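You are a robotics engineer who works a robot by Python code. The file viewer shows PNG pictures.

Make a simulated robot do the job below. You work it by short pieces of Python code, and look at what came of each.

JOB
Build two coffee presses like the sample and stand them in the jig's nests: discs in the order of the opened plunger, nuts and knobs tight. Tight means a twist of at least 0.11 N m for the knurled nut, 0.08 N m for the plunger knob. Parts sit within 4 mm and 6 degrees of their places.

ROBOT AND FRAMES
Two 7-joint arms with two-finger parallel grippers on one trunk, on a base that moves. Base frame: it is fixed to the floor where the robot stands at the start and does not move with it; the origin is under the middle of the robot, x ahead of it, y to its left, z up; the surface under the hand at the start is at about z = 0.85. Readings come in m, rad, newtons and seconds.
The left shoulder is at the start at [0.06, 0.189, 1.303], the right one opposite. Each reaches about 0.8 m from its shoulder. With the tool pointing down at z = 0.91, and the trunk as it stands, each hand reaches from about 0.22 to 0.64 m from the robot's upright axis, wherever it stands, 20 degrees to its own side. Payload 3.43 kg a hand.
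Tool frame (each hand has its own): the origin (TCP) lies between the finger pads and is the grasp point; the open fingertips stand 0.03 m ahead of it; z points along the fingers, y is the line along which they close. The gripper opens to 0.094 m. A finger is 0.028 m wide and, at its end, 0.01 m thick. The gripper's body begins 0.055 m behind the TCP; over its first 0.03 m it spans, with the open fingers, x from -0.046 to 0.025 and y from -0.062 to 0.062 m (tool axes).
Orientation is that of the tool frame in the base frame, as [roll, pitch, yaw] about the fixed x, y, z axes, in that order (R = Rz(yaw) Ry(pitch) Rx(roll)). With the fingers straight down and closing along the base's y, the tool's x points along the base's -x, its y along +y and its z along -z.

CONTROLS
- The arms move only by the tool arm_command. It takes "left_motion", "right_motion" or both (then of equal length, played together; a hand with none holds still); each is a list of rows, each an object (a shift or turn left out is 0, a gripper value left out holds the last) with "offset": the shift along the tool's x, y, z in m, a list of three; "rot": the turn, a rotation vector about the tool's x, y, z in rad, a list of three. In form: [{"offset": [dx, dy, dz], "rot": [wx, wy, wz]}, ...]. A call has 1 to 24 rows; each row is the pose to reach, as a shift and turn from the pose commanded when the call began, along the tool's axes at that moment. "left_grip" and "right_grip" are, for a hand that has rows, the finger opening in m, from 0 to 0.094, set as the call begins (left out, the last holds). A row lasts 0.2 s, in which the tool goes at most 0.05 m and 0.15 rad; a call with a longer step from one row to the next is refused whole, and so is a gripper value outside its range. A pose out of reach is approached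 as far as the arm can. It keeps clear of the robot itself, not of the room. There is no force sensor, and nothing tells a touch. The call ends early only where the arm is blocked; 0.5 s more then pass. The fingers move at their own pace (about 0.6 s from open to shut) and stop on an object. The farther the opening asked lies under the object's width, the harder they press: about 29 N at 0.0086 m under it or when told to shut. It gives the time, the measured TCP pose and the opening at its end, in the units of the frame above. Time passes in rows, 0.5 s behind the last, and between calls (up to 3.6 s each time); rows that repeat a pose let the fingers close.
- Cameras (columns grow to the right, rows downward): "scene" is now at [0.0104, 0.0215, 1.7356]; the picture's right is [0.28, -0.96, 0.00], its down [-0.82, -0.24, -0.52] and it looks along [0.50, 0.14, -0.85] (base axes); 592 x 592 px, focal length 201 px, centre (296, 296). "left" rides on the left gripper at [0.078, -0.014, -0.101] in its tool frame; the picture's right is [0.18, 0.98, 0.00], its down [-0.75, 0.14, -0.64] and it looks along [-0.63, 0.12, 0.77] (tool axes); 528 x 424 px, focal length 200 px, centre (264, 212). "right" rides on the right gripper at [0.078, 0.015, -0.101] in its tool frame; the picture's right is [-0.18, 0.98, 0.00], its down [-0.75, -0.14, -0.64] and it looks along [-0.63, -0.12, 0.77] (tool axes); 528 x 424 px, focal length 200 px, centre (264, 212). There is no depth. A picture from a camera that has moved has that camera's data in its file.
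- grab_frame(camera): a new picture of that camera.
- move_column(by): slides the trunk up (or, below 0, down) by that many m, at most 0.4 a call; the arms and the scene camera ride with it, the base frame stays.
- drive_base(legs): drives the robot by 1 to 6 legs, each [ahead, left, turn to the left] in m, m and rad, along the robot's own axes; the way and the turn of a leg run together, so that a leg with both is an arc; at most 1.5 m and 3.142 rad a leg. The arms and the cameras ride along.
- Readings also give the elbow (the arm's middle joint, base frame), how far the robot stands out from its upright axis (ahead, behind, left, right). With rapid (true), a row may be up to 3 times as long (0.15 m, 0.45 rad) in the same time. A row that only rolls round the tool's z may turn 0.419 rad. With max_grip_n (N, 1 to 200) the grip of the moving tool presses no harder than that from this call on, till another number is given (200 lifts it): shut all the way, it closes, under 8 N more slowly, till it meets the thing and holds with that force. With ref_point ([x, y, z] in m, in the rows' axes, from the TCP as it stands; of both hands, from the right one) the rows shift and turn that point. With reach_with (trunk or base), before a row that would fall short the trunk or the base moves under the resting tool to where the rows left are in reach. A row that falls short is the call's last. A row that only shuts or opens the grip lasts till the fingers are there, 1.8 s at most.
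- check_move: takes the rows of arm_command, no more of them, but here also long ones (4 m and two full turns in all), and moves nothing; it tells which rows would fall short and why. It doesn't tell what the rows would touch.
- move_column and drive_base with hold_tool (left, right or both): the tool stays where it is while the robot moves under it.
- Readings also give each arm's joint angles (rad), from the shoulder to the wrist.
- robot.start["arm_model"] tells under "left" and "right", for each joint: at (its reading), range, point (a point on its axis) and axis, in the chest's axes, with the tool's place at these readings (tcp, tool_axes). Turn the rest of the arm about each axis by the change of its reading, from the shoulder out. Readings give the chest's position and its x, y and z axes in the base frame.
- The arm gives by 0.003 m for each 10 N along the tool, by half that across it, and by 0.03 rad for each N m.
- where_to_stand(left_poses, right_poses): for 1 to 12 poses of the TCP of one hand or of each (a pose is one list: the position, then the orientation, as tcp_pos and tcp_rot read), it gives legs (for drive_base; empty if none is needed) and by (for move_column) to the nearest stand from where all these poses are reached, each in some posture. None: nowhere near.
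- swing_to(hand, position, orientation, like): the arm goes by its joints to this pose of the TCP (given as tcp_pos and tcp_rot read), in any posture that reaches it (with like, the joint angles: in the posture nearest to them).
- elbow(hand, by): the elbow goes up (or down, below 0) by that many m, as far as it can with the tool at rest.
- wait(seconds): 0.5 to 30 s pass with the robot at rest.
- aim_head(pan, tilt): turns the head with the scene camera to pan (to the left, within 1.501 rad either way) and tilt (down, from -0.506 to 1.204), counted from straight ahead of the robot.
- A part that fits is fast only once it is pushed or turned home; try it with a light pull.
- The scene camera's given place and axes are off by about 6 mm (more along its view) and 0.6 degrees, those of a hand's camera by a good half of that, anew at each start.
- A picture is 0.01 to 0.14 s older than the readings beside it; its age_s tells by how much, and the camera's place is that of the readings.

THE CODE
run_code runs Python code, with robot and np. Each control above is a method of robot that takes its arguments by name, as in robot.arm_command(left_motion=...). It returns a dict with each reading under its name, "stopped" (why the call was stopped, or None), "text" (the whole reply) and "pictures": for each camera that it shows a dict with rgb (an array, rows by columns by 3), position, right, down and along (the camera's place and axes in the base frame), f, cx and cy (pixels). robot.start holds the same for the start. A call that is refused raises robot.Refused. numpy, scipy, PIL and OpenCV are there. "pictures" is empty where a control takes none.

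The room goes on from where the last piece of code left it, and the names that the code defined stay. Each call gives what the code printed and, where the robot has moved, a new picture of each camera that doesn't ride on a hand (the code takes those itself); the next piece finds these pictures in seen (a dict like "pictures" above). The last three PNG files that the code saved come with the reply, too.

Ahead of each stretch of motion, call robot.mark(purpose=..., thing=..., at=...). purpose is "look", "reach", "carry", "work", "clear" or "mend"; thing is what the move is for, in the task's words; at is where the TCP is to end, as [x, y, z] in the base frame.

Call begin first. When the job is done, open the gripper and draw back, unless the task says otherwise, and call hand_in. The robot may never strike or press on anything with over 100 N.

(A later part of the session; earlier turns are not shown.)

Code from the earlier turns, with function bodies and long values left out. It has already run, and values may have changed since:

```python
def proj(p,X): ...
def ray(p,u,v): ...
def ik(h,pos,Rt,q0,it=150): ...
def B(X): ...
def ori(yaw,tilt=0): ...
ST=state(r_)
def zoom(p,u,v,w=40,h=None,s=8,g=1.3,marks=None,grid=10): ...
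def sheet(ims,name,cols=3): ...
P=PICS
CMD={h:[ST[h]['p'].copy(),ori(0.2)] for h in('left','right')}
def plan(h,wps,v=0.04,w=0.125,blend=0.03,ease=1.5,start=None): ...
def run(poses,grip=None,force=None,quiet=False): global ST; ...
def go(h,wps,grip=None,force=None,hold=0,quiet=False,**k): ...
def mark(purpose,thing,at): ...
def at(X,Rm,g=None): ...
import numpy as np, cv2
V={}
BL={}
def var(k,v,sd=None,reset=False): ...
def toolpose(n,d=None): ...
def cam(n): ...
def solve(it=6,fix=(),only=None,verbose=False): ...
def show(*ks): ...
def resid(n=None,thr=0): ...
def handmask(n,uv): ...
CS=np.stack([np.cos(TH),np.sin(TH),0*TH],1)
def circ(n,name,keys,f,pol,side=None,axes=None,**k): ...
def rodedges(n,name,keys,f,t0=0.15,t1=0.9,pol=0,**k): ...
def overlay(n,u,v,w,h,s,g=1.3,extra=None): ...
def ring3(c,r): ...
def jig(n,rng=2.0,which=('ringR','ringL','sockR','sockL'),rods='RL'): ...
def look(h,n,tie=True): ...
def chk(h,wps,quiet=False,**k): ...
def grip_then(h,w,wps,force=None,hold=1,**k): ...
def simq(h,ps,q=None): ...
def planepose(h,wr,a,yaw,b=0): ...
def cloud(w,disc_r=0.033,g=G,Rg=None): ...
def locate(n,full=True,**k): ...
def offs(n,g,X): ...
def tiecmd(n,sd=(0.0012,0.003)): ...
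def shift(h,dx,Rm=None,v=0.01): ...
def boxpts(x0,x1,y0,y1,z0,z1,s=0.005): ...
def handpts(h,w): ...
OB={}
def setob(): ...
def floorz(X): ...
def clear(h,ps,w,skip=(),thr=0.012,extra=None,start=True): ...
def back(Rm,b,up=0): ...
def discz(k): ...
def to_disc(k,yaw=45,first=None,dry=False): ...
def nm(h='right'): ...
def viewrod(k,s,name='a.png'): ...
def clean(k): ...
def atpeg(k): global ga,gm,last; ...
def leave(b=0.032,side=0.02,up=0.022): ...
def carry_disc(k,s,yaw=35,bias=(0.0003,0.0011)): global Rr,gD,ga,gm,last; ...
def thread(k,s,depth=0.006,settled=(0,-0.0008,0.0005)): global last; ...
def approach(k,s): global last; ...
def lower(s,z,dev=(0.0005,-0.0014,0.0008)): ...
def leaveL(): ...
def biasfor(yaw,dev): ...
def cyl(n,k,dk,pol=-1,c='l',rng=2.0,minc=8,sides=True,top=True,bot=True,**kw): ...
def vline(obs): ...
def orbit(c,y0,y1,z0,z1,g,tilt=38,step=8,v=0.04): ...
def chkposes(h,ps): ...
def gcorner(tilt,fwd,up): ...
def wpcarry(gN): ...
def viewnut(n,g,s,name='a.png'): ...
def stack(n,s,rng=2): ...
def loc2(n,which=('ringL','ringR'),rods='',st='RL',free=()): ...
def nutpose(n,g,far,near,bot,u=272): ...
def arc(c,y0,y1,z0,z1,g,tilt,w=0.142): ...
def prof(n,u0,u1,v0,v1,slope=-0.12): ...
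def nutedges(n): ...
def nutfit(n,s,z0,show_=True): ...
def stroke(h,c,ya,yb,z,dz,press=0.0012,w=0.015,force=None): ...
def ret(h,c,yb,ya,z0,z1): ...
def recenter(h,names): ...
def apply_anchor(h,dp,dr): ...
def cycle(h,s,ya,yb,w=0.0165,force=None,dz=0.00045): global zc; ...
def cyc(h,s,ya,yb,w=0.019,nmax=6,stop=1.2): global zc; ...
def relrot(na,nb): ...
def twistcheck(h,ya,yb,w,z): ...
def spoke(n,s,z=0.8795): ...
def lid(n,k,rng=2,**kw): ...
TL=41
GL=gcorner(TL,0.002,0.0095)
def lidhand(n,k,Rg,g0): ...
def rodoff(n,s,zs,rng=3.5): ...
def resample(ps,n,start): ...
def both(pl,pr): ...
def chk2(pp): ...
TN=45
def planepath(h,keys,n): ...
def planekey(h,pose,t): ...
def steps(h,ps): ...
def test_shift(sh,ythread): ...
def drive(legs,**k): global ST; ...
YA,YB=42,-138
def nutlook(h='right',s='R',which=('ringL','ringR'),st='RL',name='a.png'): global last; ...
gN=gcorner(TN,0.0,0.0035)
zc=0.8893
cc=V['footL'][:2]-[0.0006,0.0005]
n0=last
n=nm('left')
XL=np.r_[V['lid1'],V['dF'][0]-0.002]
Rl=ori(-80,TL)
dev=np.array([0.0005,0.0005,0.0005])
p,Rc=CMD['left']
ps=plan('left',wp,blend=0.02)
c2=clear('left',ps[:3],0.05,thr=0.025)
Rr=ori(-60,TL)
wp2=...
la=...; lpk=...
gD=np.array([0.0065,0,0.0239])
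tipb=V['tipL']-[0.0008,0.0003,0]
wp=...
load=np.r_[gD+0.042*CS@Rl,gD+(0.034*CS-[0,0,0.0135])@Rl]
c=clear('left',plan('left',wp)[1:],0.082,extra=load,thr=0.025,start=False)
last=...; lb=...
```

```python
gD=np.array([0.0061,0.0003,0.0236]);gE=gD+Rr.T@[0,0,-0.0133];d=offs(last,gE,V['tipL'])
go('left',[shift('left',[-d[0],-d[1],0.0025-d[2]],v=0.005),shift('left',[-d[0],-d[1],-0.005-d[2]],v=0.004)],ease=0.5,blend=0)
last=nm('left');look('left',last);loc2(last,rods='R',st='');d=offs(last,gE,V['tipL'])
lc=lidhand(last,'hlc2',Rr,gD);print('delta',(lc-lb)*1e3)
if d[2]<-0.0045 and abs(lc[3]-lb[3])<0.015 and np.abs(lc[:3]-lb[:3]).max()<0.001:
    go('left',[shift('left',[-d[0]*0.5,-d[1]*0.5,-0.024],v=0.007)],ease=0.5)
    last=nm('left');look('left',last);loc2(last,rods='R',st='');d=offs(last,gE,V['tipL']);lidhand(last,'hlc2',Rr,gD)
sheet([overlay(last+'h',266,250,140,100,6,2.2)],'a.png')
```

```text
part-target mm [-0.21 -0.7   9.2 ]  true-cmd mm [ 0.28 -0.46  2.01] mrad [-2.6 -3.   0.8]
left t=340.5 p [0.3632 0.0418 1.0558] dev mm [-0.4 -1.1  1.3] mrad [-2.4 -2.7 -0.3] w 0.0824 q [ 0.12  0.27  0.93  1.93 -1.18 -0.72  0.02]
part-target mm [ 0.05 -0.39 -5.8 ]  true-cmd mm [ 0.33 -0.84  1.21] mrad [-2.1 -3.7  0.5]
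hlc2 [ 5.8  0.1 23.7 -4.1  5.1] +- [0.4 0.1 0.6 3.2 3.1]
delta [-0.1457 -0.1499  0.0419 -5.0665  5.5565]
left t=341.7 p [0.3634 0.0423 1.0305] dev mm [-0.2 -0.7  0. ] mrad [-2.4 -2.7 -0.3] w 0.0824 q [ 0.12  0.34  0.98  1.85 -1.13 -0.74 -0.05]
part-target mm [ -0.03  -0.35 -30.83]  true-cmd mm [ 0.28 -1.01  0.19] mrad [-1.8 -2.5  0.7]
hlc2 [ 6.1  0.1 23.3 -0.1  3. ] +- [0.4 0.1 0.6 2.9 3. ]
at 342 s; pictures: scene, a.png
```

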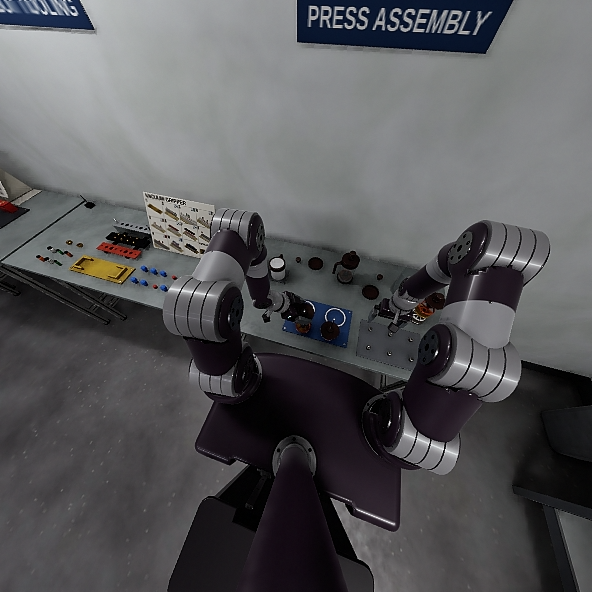

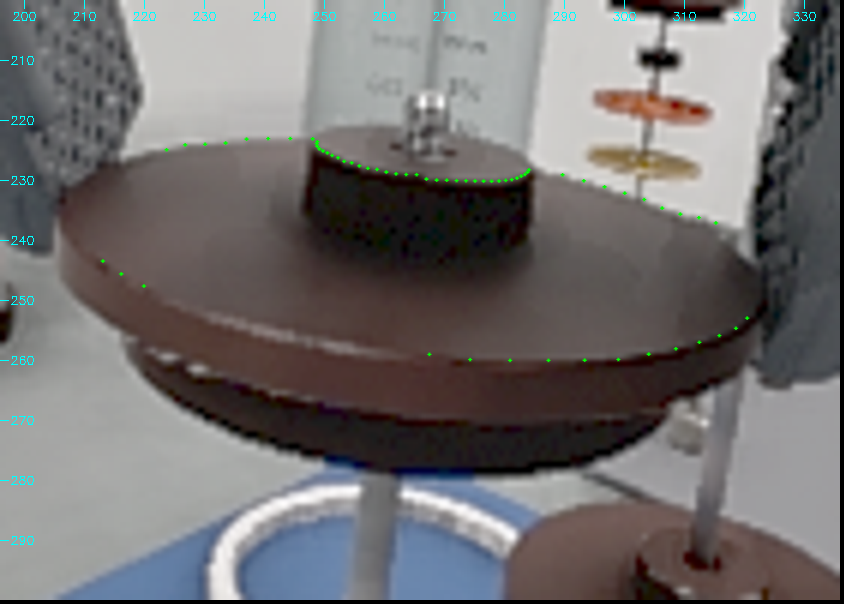

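```python
foot=np.r_[V['footL'][:2]-[0.0004,-0.0005],0.8935]
wp=[at(foot+[0,0,0.02],Rr,gE)+(0.025,),at(foot,Rr,gE)+(0.012,)]
c=clear('left',plan('left',wp),0.094,thr=0.02)
if chk('left',wp): go('left',wp)
last=nm('left');look('left',last);loc2(last,rods='',st='');sheet([overlay(last,264,250,528,228,3,1.6)],'a.png')
SX=[0.7144,-0.1047]
ims=[]
for n in('L61','L62','R18'):
    u=proj(cam(n),[*SX,0.95]);ims.append(zoom(P[n],u[0]-8,u[1],100,130,5 if n!='L61' else 5,1.8,proj(cam(n),[[*SX,z] for z in np.arange(0.85,1.051,0.01)]) if n!='L62' else None))
sheet(ims,'b.png')
print([n for n in P if n[0]=='L' and n[1:].isdigit()])
```

```text
clear: {'body-rodL': (np.float64(9.8), 4)}
6 rows: every row is in reach
left t=343.3 p [0.3635 0.042  0.9295] dev mm [ 0.1 -0.7  0.9] mrad [-3.3 -5.   1. ] w 0.0824 q [ 0.12  0.67  1.13  1.48 -1.02 -0.79 -0.19]
['L0', 'L1', 'L2', 'L59', 'L60', 'L61', 'L62', 'L63', 'L64', 'L65', 'L66', 'L67', 'L68', 'L69', 'L70', 'L71', 'L72', 'L73', 'L74', 'L75', 'L76', 'L77', 'L78', 'L79']
at 343 s; pictures: scene, a.png, b.png
```

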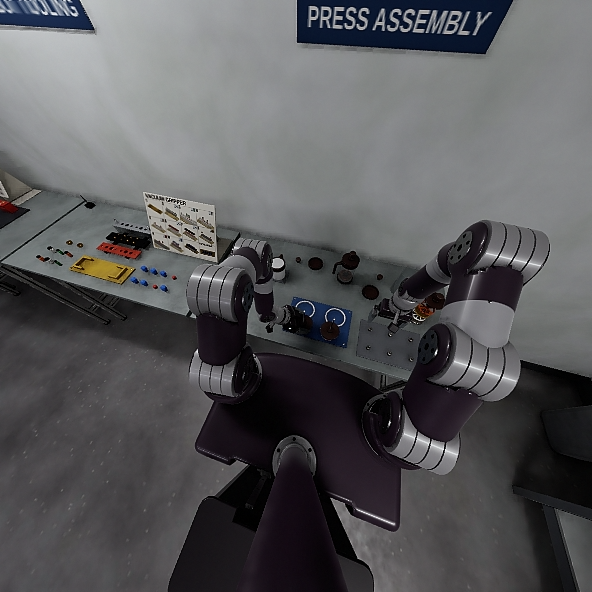

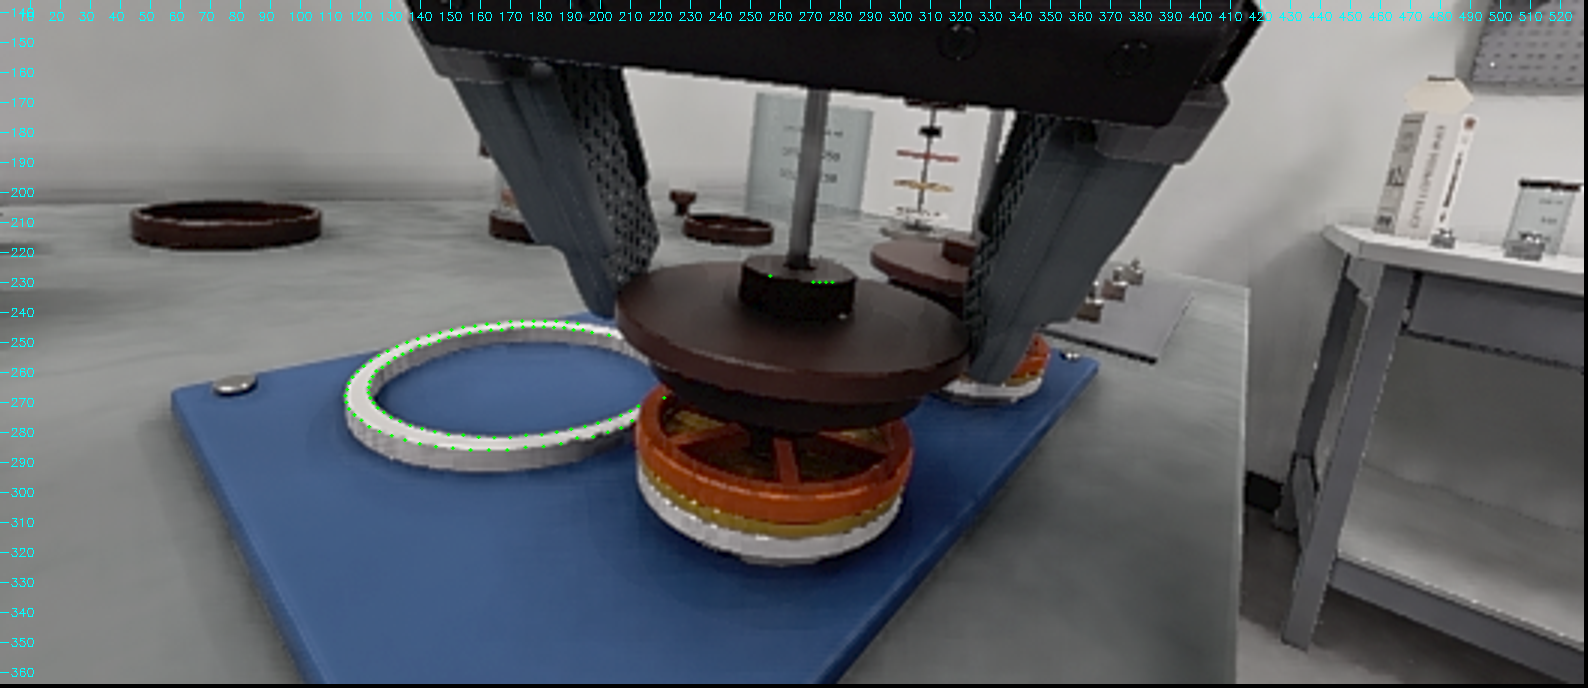

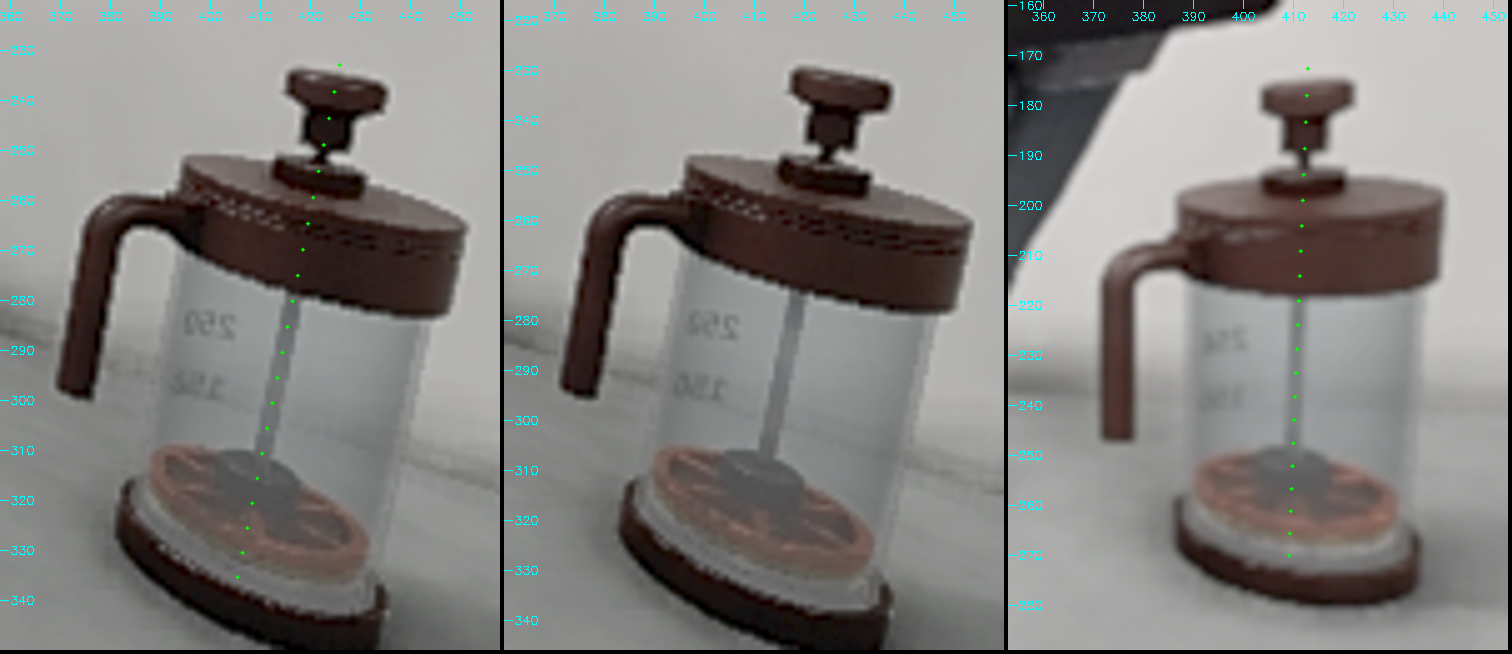

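```python
nr='R58';loc2(nr,st='')
def ok_(n,X):
    c=cam(n);u=proj(c,X);return (np.asarray(X)-c['position'])@c['along']>0.05 and 15<u[0]<513 and 130<u[1]<415 and handmask(n,np.array([u]))[0]
names=[n for n in P if n[0] in'LR' and n[1:].isdigit() and 'd_'+n in V]
def views(X,mx=8):
    o=[(np.linalg.norm(cam(n)['position']-X),n) for n in names if ok_(n,X)];o.sort();res=[];pos=[]
    for d_,n in o:
        c=cam(n)['position']
        if all(np.linalg.norm(c-q)>0.05 for q in pos): res.append(n);pos.append(c)
    return res[:mx]
def gallery(X,ns,wm,hm,name,g=1.7,zs=None,px=330,cols=4):
    ims=[]
    for n in ns:
        c=cam(n);u=proj(c,X);sc=200/((np.asarray(X)-c['position'])@c['along']);w=int(wm*sc);h=int(hm*sc);s=max(2,int(px/w))
        im=zoom(P[n],u[0],u[1],w,h,s,g,None if zs is None else proj(c,[[X[0],X[1],z] for z in zs]));im=np.ascontiguousarray(im);cv2.putText(im,n,(5,im.shape[0]-6),0,0.6,(255,255,0),1);ims.append(im)
    sheet(ims,name,cols)
gallery([0.70,-0.44,0.92],['L76','L79','R30','R2','R4','R26','R9','R33'],0.26,0.22,'a.png',px=400)
gallery([0.63,0.30,0.92],views([0.63,0.245,0.945]),0.26,0.2,'b.png',px=400)
gallery([0.749,0.169,0.865],views([0.749,0.169,0.865],4)+[],0.06,0.06,'c.png',zs=np.arange(0.85,0.881,0.005))
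```

```text
at 343 s; pictures: b.png, c.png
```

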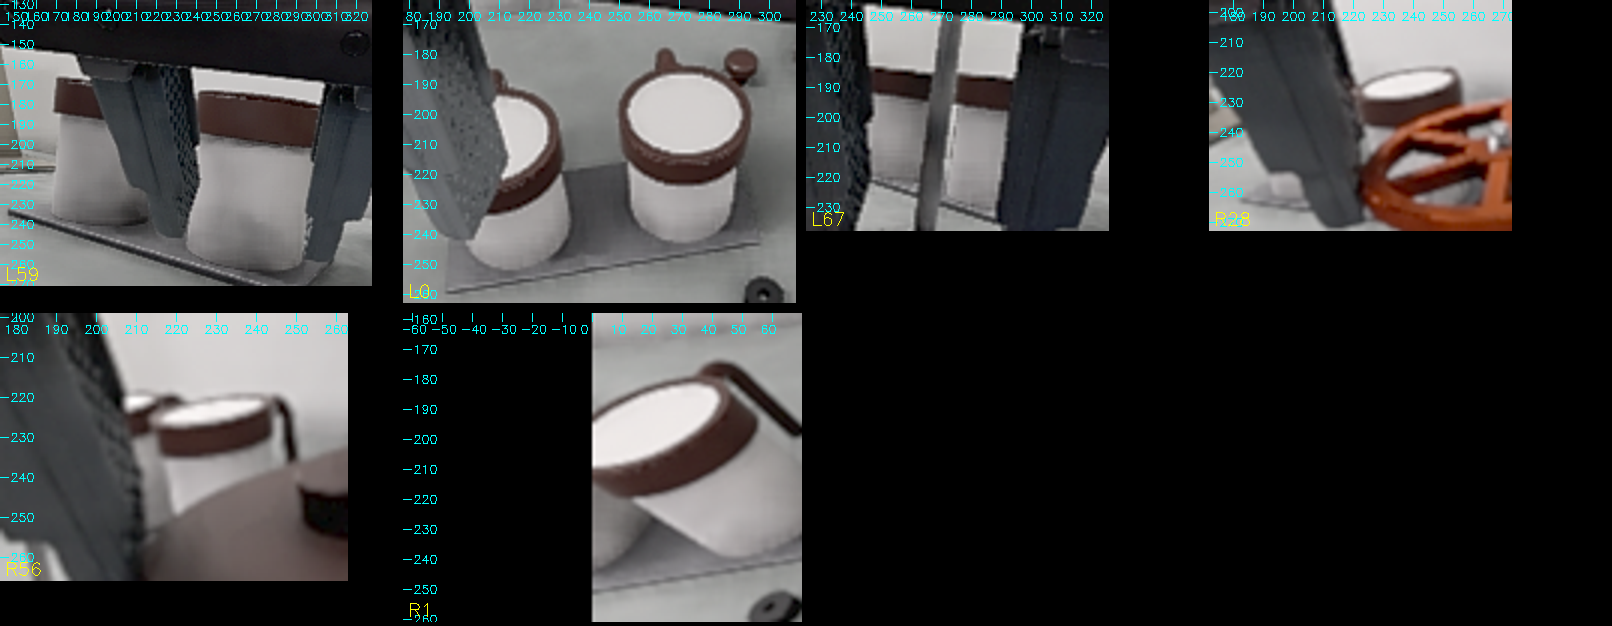

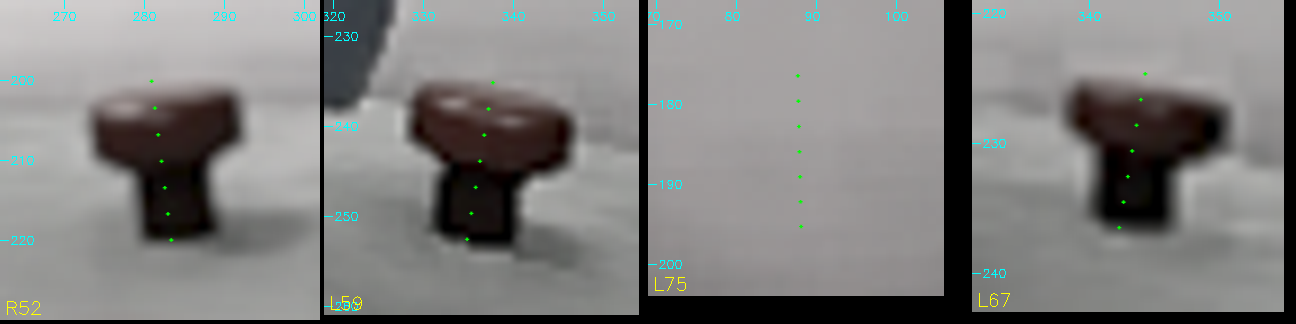

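```python
var('knobL',[0.749,0.167]);var('knobR',[0.7605,-0.2835]);var('dK',[0.876,0.010,0.0135,0.007],[0.003,0.003,0.002,0.002])
def knob(n,k,dk='dK',rng=1.5,**kw):
    rodedges(n,k+'c',[k,dk],lambda c,d:(np.r_[c[:2],d[0]-0.009],np.r_[c[:2],d[0]-0.002],d[2]),0.2,0.8,-1,rng=rng,minc=8,neff=3,**kw)
    rodedges(n,k+'s',[k,dk],lambda c,d:(np.r_[c[:2],d[0]-0.025],np.r_[c[:2],d[0]-0.015],d[3]),0.1,0.6,-1,rng=rng,minc=8,neff=3,**kw)
    circ(n,k+'t',[k,dk],lambda c,d:([c[0],c[1],d[0]],d[2]-0.001),-1,'far',rng=rng,minc=6,neff=4,**kw)
var('baseL',[0.758,0.07]);var('baseR',[0.6543,-0.2504]);var('dB',[0.863,0.012,0.041],[0.003,0.003,0.003])
var('band1',[0.628,0.243]);var('band2',[0.628,0.363]);var('dH',[0.952,0.020,0.041,0.036],[0.005,0.005,0.003,0.003])
def band(n,k,rng=2):
    circ(n,k+'w',[k,'dH'],lambda c,d:([c[0],c[1],d[0]],d[3]),1,rng=rng,minc=15)
    circ(n,k+'b',[k,'dH'],lambda c,d:([c[0],c[1],d[0]-d[1]],d[2]),-1,'near',rng=rng,minc=10)
    rodedges(n,k+'s',[k,'dH'],lambda c,d:(np.r_[c[:2],d[0]-d[1]],np.r_[c[:2],d[0]],d[2]),0.2,0.8,-1,rng=rng,minc=10,neff=3)
for rng in(3,2,1.2):
    for n in('R52','L59','L60','L67','L61','R58'): knob(n,'knobL',rng=rng)
    for n in('R2','R4','R5','R8','R30','R26','R53'): knob(n,'knobR',rng=rng)
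    for n in('L59','L60','L61','L76','L79','R2','R52'): cyl(n,'baseL','dB',rng=rng)
    for n in('R4','R5','R58','R26','R53','R22'): cyl(n,'baseR','dB',rng=rng)
    for n in('L0','R1'): band(n,'band1',rng)
    for n in('L0','L1','L61'): band(n,'band2',rng)
    solve(4,only=['knobL','knobR','dK','baseL','baseR','dB','band1','band2','dH'])
show('knobL','knobR','dK','baseL','baseR','dB','band1','band2','dH')
def ovl(n,X,w,h,s,g=1.7):
    u=proj(cam(n),X);return overlay(n,u[0],u[1],w,h,s,g)
sheet([ovl('L0',[0.63,0.30,0.92],130,100,4),ovl('L59',[*V['baseL'],0.86],130,100,4),ovl('R58',[*V['baseR'],0.86],130,100,4),ovl('R1',[0.63,0.26,0.93],130,100,4)],'b.png',2)
sheet([zoom(P['L76'],262,220,130,100,6,1.2),zoom(P['R30'],255,215,150,110,5,1.2),zoom(P['R2'],450,210,110,130,5,1.2),zoom(P['L79'],275,190,110,80,7,1.2)],'a.png',2)
```

```text
knobL [750.8 168.4] +- [0.2 0.1]
knobR [ 760.7 -283.2] +- [0.3 0.1]
dK [876.9  10.   14.9   8.1] +- [0.1 3.  0.1 0.1]
baseL [761.4  69.5] +- [0.2 0.1]
baseR [ 657.1 -247.9] +- [0.1 0.1]
dB [865.2  14.9  41.8] +- [0.1 0.1 0.1]
band1 [627.  245.1] +- [0.2 0.1]
band2 [625.9 364.8] +- [0.2 0.2]
dH [951.5  23.2  41.6  34.1] +- [0.2 0.2 0.1 0.1]
at 343 s; pictures: b.png, a.png
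```

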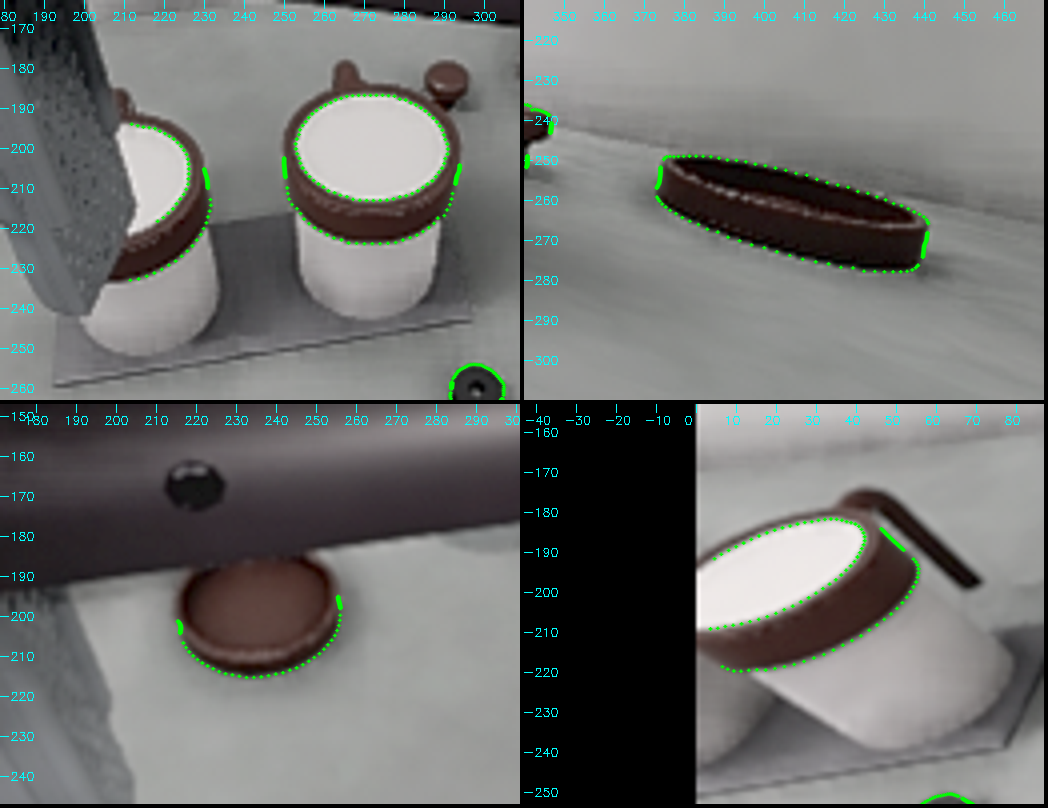

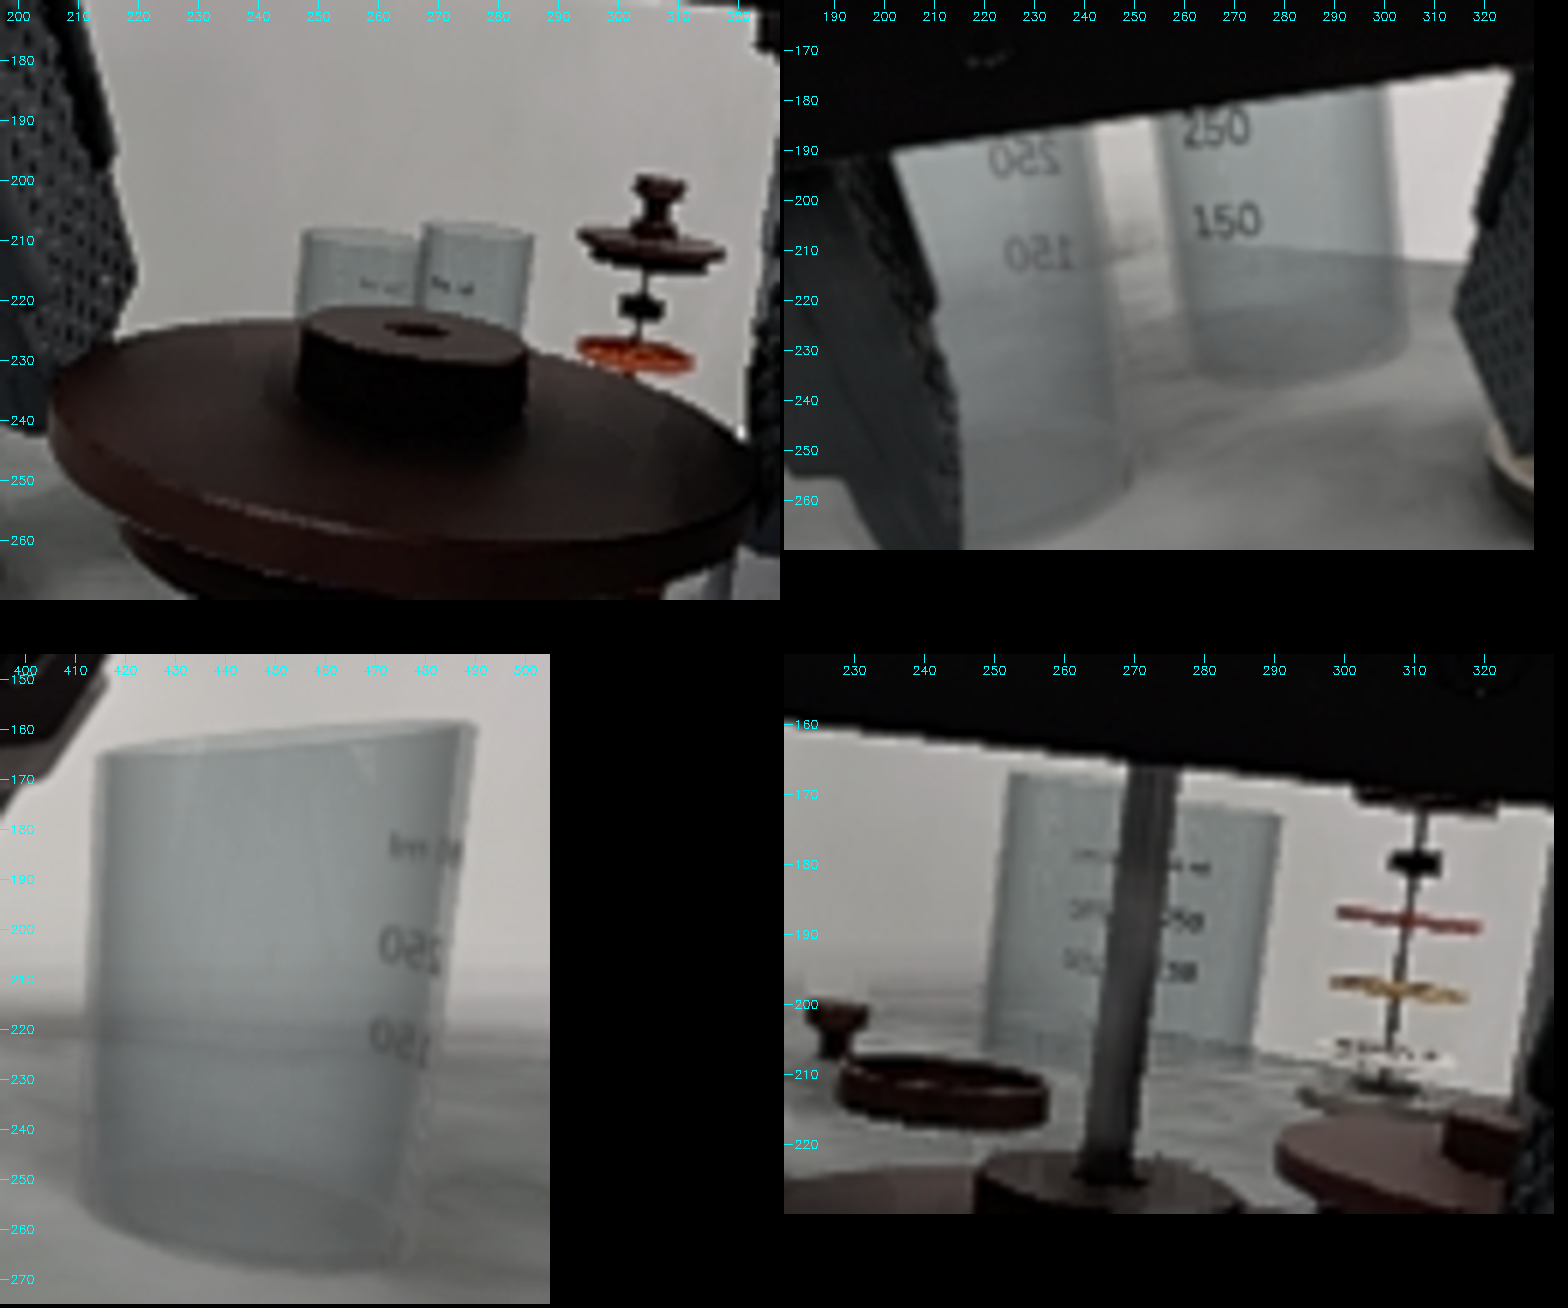

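```python
print(vline([('R2',450,205),('R30',219,210),('L76',257,215),('L79',259.5,190)]))
print(vline([('R30',280.3,210),('L76',276.6,215),('L79',279,190),('R26',1130/3+0,150+100/3)][:3]), 'R17')
var('bk1',vline([('R2',448.5,205),('R30',221.5,215),('L76',256.8,215)])[0]);var('bk2',[0.70,-0.50]);var('dBk',[0.991,0.14,0.037],[0.005,0.002,0.003])
for n in('R30','L76','L79','R26','R17','R13','R22'):
    print(n,proj(cam(n),[[*V['bk1'],0.90],[0.70,-0.50,0.90]]).ravel())
def beak(n,k,rng=2,t0=0.05,t1=0.95,**kw): rodedges(n,k+'s',[k,'dBk'],lambda c,d:(np.r_[c[:2],0.851],np.r_[c[:2],d[0]],d[2]),t0,t1,-1,rng=rng,minc=3,neff=5,**kw)
ims=[]
for n in('R30','R26','R17','R22','R4','L76'):
    ex=np.concatenate([ring3([*V[k],z],0.037)[::2] for k in('bk1','bk2') for z in(0.851,0.92,0.991)]);u=proj(cam(n),[0.70,-0.44,0.9]);ims.append(overlay(n,u[0],u[1]-10,170,120,3,1.2,extra=ex))
sheet(ims,'a.png')
```

```text
(array([ 0.7227, -0.3922]), array([-0.0018,  0.0036, -0.0001, -0.0019]), array([0.9291, 0.9099, 0.9697, 0.9155]))
(array([ 0.7156, -0.5019]), array([ 0.0001,  0.0019, -0.0019]), array([0.8848, 0.9645, 0.9202])) R17
R30 [218.0821 218.5602 285.9595 201.3899]
L76 [255.352  234.4098 276.9971 231.8297]
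L79 [260.1005 194.682  281.9353 195.83  ]
R26 [326.2614 175.3767 394.1837 171.1735]
R17 [339.1389 170.8756 396.5713 166.5937]
R13 [385.9843 165.7419 465.5378 159.2706]
R22 [380.1664 170.8441 479.9789 164.4215]
at 343 s; pictures: a.png
```

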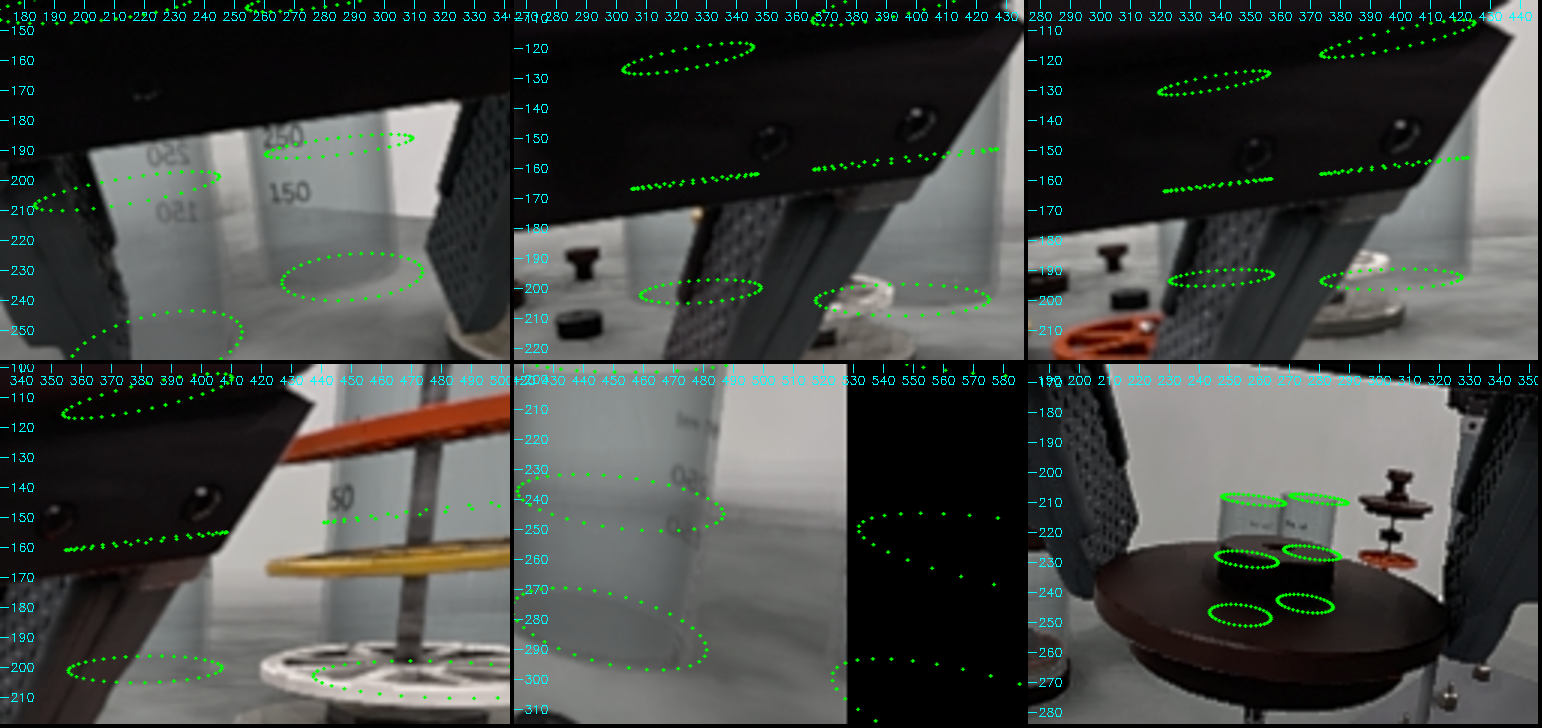

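```python
V['bk1'][:]=[0.722,-0.3895];V['bk2'][:]=[0.716,-0.503]
var('smp',SX)
for rng in(3,2,1.5):
    for n in('R2','R4','R30','R3','R9','R26','R22'): beak(n,'bk1',rng)
    for n in('R30','R26','R17','R9'): beak(n,'bk2',rng)
    beak('L76','bk1',rng,0.7,0.95);beak('L76','bk2',rng,0.7,0.95);beak('L79','bk1',rng);beak('L79','bk2',rng)
    for b in [('L76','bk1s1','e'),('L76','bk2s-1','e'),('L79','bk1s1','e'),('L79','bk2s-1','e')]: pass
    circ('R2','bk1t',['bk1','dBk'],lambda c,d:([c[0],c[1],d[0]],d[2]),-1,'far',rng=rng,minc=3)
    for n in('L61','R18','R2','R38'): rodedges(n,'smps',['smp','dBk'],lambda c,d:(np.r_[c[:2],0.90],np.r_[c[:2],0.965],d[2]),0,1,-1,rng=rng,minc=3,neff=5)
    solve(4,only=['bk1','bk2','dBk','smp'])
show('bk1','bk2','dBk','smp')
for b in BL:
    if b[1][:2] in('bk','sm'): r=BL[b][1](*[V[k] for k in BL[b][0]]);print(b[:2],len(r),'%.1f'%np.median(r*0.35),end='; ')
def unwrap(n,c,r,z0,z1,side,g=1.0,res=0.5):
    cm=cam(n);az=np.degrees(np.arctan2(*(cm['position'][:2]-c)[::-1]));a0=az if side=='near' else az+180
    A=a0+np.arange(-80,80,res/2);Z=np.arange(z1,z0,-np.radians(res/2)*r);AA,ZZ=np.meshgrid(np.radians(A),Z)
    uv=proj(cm,np.stack([c[0]+r*np.cos(AA),c[1]+r*np.sin(AA),ZZ],-1)).astype(np.float32);im=cv2.remap(P[n]['rgb'],uv[...,0]-0.5,uv[...,1]-0.5,cv2.INTER_CUBIC).astype(float)
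    m=np.median(im);im=np.clip((im-m)*2.5+150,0,255).astype(np.uint8).copy()
    for a in np.arange(np.ceil(A[0]/10)*10,A[-1],10):
        x=int((a-A[0])/(res/2));cv2.line(im,(x,0),(x,8),(0,0,255),1);cv2.putText(im,'%d'%((a+180)%360-180),(x-12,20),0,0.38,(0,0,255),1)
    cv2.putText(im,n,(4,im.shape[0]-6),0,0.6,(255,0,0),1);return im
sheet([unwrap('L61',V['smp'],0.037,0.895,0.955,'far'),unwrap('R2',V['smp'],0.037,0.895,0.955,'far'),unwrap('R30',V['bk1'],0.037,0.895,0.955,'far'),unwrap('R30',V['bk2'],0.037,0.895,0.955,'near')],'a.png',2)
print()
h=vline([('L61',377,280),('R18',374.7,235),('R2',247,203),('R38',119.5,215)]);print('sample handle',h,np.degrees(np.arctan2(*(h[0]-V['smp'])[::-1])),np.linalg.norm(h[0]-V['smp']))
print('band1 handle',vline([('R52',674/3,156+150/3),('L0',264.5,182),('R1',57,191.5)]))
```

```text
bk1 [ 714.  -384.7] +- [0.3 0.1]
bk2 [ 717.2 -503.2] +- [0.3 0.1]
dBk [991.3 140.   38.2] +- [0.1 2.  0.1]
smp [ 713.7 -104.6] +- [0.4 0.1]
('R2', 'bk1s1') 28 -0.0; ('R2', 'bk1s-1') 28 -0.1; ('R4', 'bk1s1') 33 -0.0; ('R4', 'bk1s-1') 22 -0.1; ('R30', 'bk1s-1') 13 0.1; ('R3', 'bk1s1') 6 -0.2; ('R3', 'bk1s-1') 22 0.1; ('R9', 'bk1s-1') 26 -0.0; ('R26', 'bk1s1') 8 0.3; ('R30', 'bk2s1') 15 -0.0; ('R30', 'bk2s-1') 19 -0.2; ('R26', 'bk2s-1') 12 0.2; ('R17', 'bk2s-1') 5 -0.3; ('R9', 'bk2s1') 22 -0.0; ('L76', 'bk1s1') 40 0.1; ('L76', 'bk1s-1') 39 0.0; ('L76', 'bk2s1') 40 0.0; ('L76', 'bk2s-1') 40 0.1; ('L79', 'bk1s1') 33 0.1; ('L79', 'bk2s-1') 34 0.1; ('R2', 'bk1t') 18 -0.1; ('L61', 'smps1') 34 0.0; ('L61', 'smps-1') 39 -0.2; ('R18', 'smps1') 37 -0.2; ('R18', 'smps-1') 36 -0.1; ('R2', 'smps1') 40 0.1; ('R2', 'smps-1') 40 0.2; ('R38', 'smps1') 22 0.1; ('R38', 'smps-1') 22 0.3; 
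sample handle (array([ 0.6783, -0.0407]), array([ 0.002 ,  0.0002, -0.0003, -0.002 ]), array([0.9502, 0.9374, 0.9395, 0.9341])) 118.97053891510629 0.07298093777967196
band1 handle (array([0.6978, 0.2481]), array([ 0.0031,  0.001 , -0.0036]), array([0.8801, 0.9328, 0.8951]))
at 343 s; pictures: a.png
```

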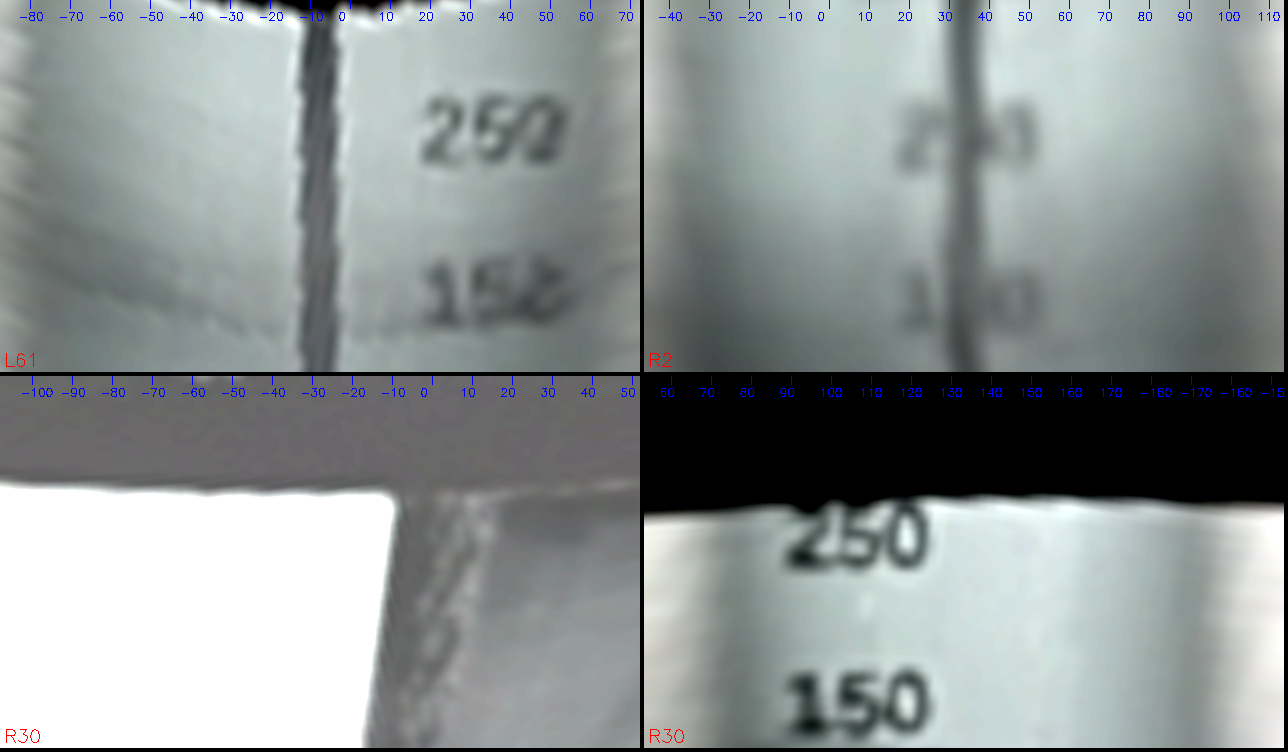

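```python
sheet([unwrap('R30',V['bk1'],0.0378,0.87,0.935,'far'),unwrap('R2',V['bk1'],0.0378,0.895,0.955,'far'),unwrap('L79',V['bk1'],0.0378,0.895,0.955,'far'),unwrap('R30',V['bk2'],0.0378,0.87,0.935,'near')],'a.png',2)
print('column rails',vline([('R35',250/3,156+225/3),('L65',802/2,156+115/2)]),vline([('R35',416/3,156+195/3),('L65',727/2,156+100/2)]),ST['chest'])
for k,r_,z in(('bk1',0.0385,0.992),('bk2',0.0385,0.992)): OB[k]=(*V[k],r_,z)
OB.pop('beak1');OB.pop('beak2')
OB['baseL']=(*V['baseL'],0.0415,0.865);OB['baseR']=(*V['baseR'],0.0415,0.865)
for k in('knobL','knobR'): OB[k]=(*V[k],0.0145,0.877)
for k in('band1','band2'): OB[k]=(*V[k],0.0415,0.952);OB[k+'H']=(V[k][0]+0.064,V[k][1],0.016,0.948)
OB['sample']=(*V['smp'],0.042,1.012);OB['sampleK']=(*V['smp'],0.015,1.046);OB['sampleH']=(0.681,-0.046,0.014,0.992)
OB['lidL']=(*V['footL'][:2],0.0415,0.908)
for s in 'RL': OB['hub'+s]=(*V['foot'+s][:2],0.0135,0.916)
p,Rc=CMD['left'];print(planekey('left',CMD['left'],0))
kl=[planekey('left',CMD['left'],0),planekey('left',(p+back(Rc,0.038,0.04)+Rc[:,1]*0.002,Rc),0.14),(0.42,np.array([0.295,0.17,1.20]),38,-20,-12),(0.55,np.array([0.34,0.16,1.235]),32,-8,0),(1,np.array([0.50,0.115,1.255]),0,0,0)]
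pl=planepath('left',kl,21);print(steps('left',pl));clear('left',pl,0.094,thr=0.03);print(np.round(simq('left',pl)[:,4:6].T,2));print(chkposes('left',pl))
ch=ST['chest'].copy();chB=ch+[0.205,0,0];qv=np.array([0,0.6,0.3,1.9,0,0.3,0])
for h,nme,X in(('left','baseL',[*V['baseL'],0.888]),('left','knobL',[*V['knobL'],0.895]),('right','knobR',[*V['knobR'],0.895]),('right','bk2',[*V['bk2'],0.99]),('right','bk2up',[*V['bk2'],1.04]),('right','bk1',[*V['bk1'],1.04]),('right','ringL',[*V['ringL'],1.03]),('right','ringR',[*V['ringR'],0.89]),('left','ringR',[*V['ringR'],1.1]),('left','ringL',[*V['ringL'],0.89]),('left','band2',[*V['band2'],1.06])):
    q,e=ik(h,np.array(X)-chB,ori(0),qv,400);print(h,nme,np.round(q,2),round(e,4))
```

```text
column rails (array([-0.3016, -0.0655]), array([ 0., -0.]), array([0.891 , 0.9279])) (array([ 0.0356, -0.044 ]), array([-0.,  0.]), array([0.9149, 0.933 ])) [-0.004  -0.0592  1.3029]
(0, array([0.2961, 0.1592, 1.0833]), np.float64(18.57624625475813), np.float64(-59.999999999999986), np.float64(-37.23213791214539))
(np.float64(0.026787780485028338), np.float64(0.1401696871309471))
clear: {'finger-stackL': (np.float64(22.3), 0), 'finger-lidL': (np.float64(5.2), 0), 'body-rodL': (np.float64(11.7), 0), 'finger-rodL': (np.float64(12.8), 5)}
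[[-1.06 -1.11 -1.16 -1.1  -0.97 -0.83 -0.68 -0.52 -0.36 -0.27 -0.12 -0.   -0.   -0.01  0.01  0.    0.    0.    0.    0.    0.  ]
 [-0.78 -0.77 -0.76 -0.73 -0.68 -0.65 -0.63 -0.62 -0.6  -0.48 -0.35 -0.24 -0.14 -0.04  0.07  0.17  0.28  0.39  0.5   0.61  0.66]]
every row is in reach
left baseL [-0.12  1.46  0.08  0.97  0.    0.63  0.12] 0.0
left knobL [ 0.08  1.39  0.12  1.06  0.    0.57 -0.08] 0.0
right knobR [ 0.07  1.43  0.09  1.01 -0.    0.62 -0.07] 0.0
right bk2 [ 0.51  1.23  0.05  1.1  -0.    0.76 -0.51] 0.0
right bk2up [ 0.51  1.12  0.04  1.16 -0.    0.82 -0.51] 0.0
right bk1 [ 0.29  0.94  0.13  1.42 -0.    0.64 -0.29] 0.0001
right ringL [-0.98  0.66  0.35  1.85  0.    0.28  0.98] 0.0
right ringR [-0.64  0.92  0.65  1.83  0.   -0.26  0.64] 0.0
left ringR [-0.85  0.37  0.32  2.12  0.    0.32  0.85] 0.0
left ringL [-0.38  0.93  0.68  1.92 -0.   -0.39  0.38] 0.0
left band2 [ 0.57  0.79  0.19  1.61  0.    0.56 -0.57] 0.0
at 343 s; pictures: scene, a.png
```

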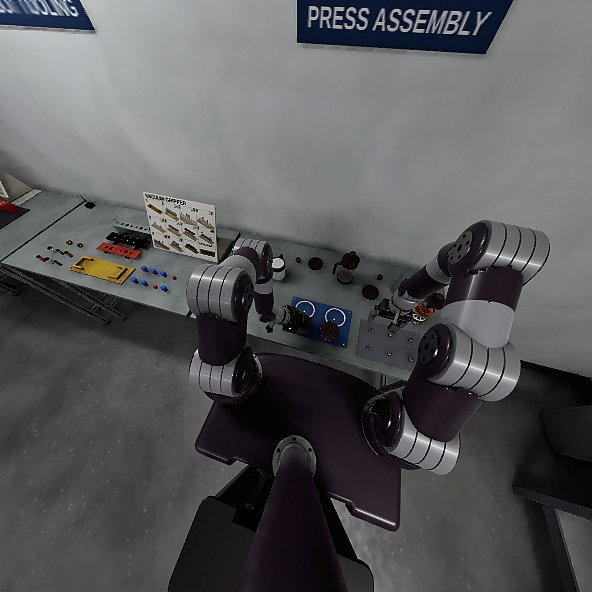

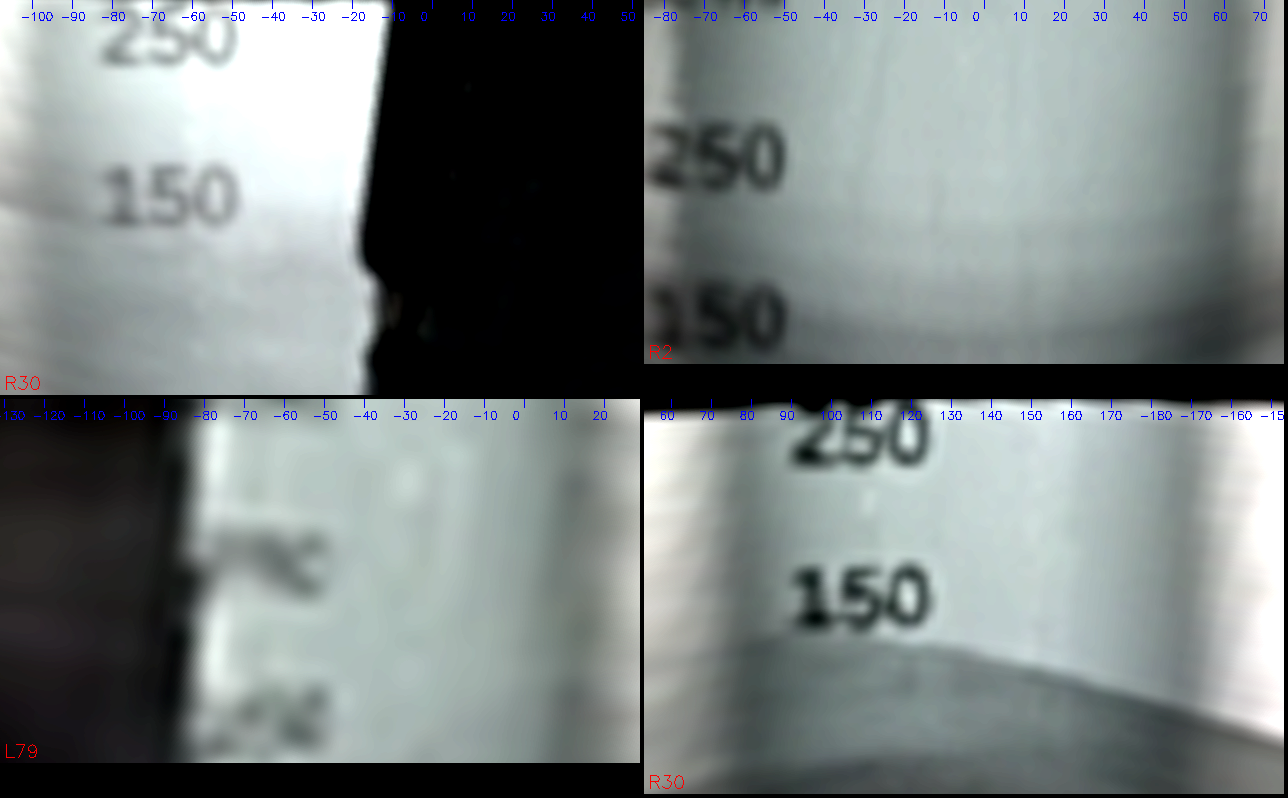

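```python
c=cam('R35')
for u,v in((250/3,156+225/3),(416/3,156+195/3),(111,226),(100,330)):
    d=ray(c,u,v);print(c['position']+d*(-0.059-c['position'][1])/d[1])
print('chest then',P['R35']['st']['chest'])
for h,s in(('right','R'),('left','L')):
    for y in(-150,-120,-60,-45,-35,35,45,60,120,150,180):
        print(h,y,end=' ');clear(h,[(np.r_[V['ring'+s],0.896],ori(y))],0.094,thr=0.02,start=False,skip=('ringR','ringL'))
mark('clear','second lid',pl[-1][0])
run({'left':[tuple(CMD['left'])]+pl},{'left':0.094})
```

```text
[-0.3394 -0.059   0.8881]
[ 0.0769 -0.059   0.9182]
[-0.074  -0.059   0.9073]
[-0.4848 -0.059   0.5088]
chest then [ 0.0325 -0.0571  1.3001]
right -150 clear: {'finger-floor': (np.float64(7.0), 0), 'finger-lidR': (np.float64(13.7), 0)}
right -120 clear: {'finger-floor': (np.float64(7.0), 0), 'finger-rodR': (np.float64(15.8), 0), 'finger-sockR': (np.float64(8.0), 0), 'finger-stackR': (np.float64(-1.0), 0), 'finger-nutR': (np.float64(13.1), 0), 'finger-lidR': (np.float64(-15.9), 0), 'finger-hubR': (np.float64(12.0), 0)}
right -60 clear: {'finger-floor': (np.float64(7.0), 0), 'finger-sockR': (np.float64(19.7), 0), 'finger-stackR': (np.float64(10.3), 0), 'finger-lidR': (np.float64(-0.0), 0)}
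right -45 clear: {'finger-floor': (np.float64(7.0), 0), 'finger-lidR': (np.float64(16.2), 0)}
right -35 clear: {'finger-floor': (np.float64(7.0), 0)}
right 35 clear: {'finger-floor': (np.float64(7.0), 0), 'finger-stackR': (np.float64(17.0), 0), 'finger-lidR': (np.float64(8.5), 0)}
right 45 clear: {'finger-floor': (np.float64(7.0), 0), 'finger-sockR': (np.float64(17.0), 0), 'finger-stackR': (np.float64(8.3), 0), 'finger-lidR': (np.float64(-2.7), 0)}
right 60 clear: {'finger-floor': (np.float64(7.0), 0), 'finger-rodR': (np.float64(15.8), 0), 'finger-sockR': (np.float64(8.0), 0), 'finger-stackR': (np.float64(-1.0), 0), 'finger-nutR': (np.float64(13.1), 0), 'finger-lidR': (np.float64(-15.9), 0), 'finger-hubR': (np.float64(12.0), 0)}
right 120 clear: {'finger-floor': (np.float64(7.0), 0), 'finger-sockR': (np.float64(19.7), 0), 'finger-stackR': (np.float64(10.3), 0), 'finger-lidR': (np.float64(-0.0), 0), 'body-rodR': (np.float64(11.3), 0)}
right 150 clear: {'finger-floor': (np.float64(7.0), 0)}
right 180 clear: {'finger-floor': (np.float64(7.0), 0)}
left -150 clear: {'finger-floor': (np.float64(7.0), 0)}
left -120 clear: {'finger-floor': (np.float64(7.0), 0), 'finger-stackL': (np.float64(11.4), 0), 'finger-lidL': (np.float64(1.3), 0), 'body-rodL': (np.float64(11.7), 0)}
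left -60 clear: {'finger-floor': (np.float64(7.0), 0), 'finger-rodL': (np.float64(15.3), 0), 'finger-sockL': (np.float64(7.7), 0), 'finger-stackL': (np.float64(-1.4), 0), 'finger-nutL2': (np.float64(12.2), 0), 'finger-lidL': (np.float64(-16.8), 0), 'finger-hubL': (np.float64(11.2), 0)}
left -45 clear: {'finger-floor': (np.float64(7.0), 0), 'finger-sockL': (np.float64(16.3), 0), 'finger-stackL': (np.float64(7.2), 0), 'finger-lidL': (np.float64(-4.4), 0)}
left -35 clear: {'finger-floor': (np.float64(7.0), 0), 'finger-stackL': (np.float64(15.7), 0), 'finger-lidL': (np.float64(6.8), 0)}
left 35 clear: {'finger-floor': (np.float64(7.0), 0)}
left 45 clear: {'finger-floor': (np.float64(7.0), 0), 'finger-lidL': (np.float64(17.1), 0)}
left 60 clear: {'finger-floor': (np.float64(7.0), 0), 'finger-stackL': (np.float64(11.4), 0), 'finger-lidL': (np.float64(1.3), 0)}
left 120 clear: {'finger-floor': (np.float64(7.0), 0), 'finger-rodL': (np.float64(15.3), 0), 'finger-sockL': (np.float64(7.7), 0), 'finger-stackL': (np.float64(-1.4), 0), 'finger-nutL2': (np.float64(12.2), 0), 'finger-lidL': (np.float64(-16.8), 0), 'finger-hubL': (np.float64(11.2), 0)}
left 150 clear: {'finger-floor': (np.float64(7.0), 0), 'finger-lidL': (np.float64(12.2), 0)}
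left 180 clear: {'finger-floor': (np.float64(7.0), 0)}
left t=348.4 p [0.4994 0.1143 1.0501] dev mm [-0.6 -0.7  0.1] mrad [-0.6 -1.   1.6] w 0.0939 q [-0.04  0.64  0.58  1.3   0.    0.62  0.04]
at 348 s; pictures: scene
```

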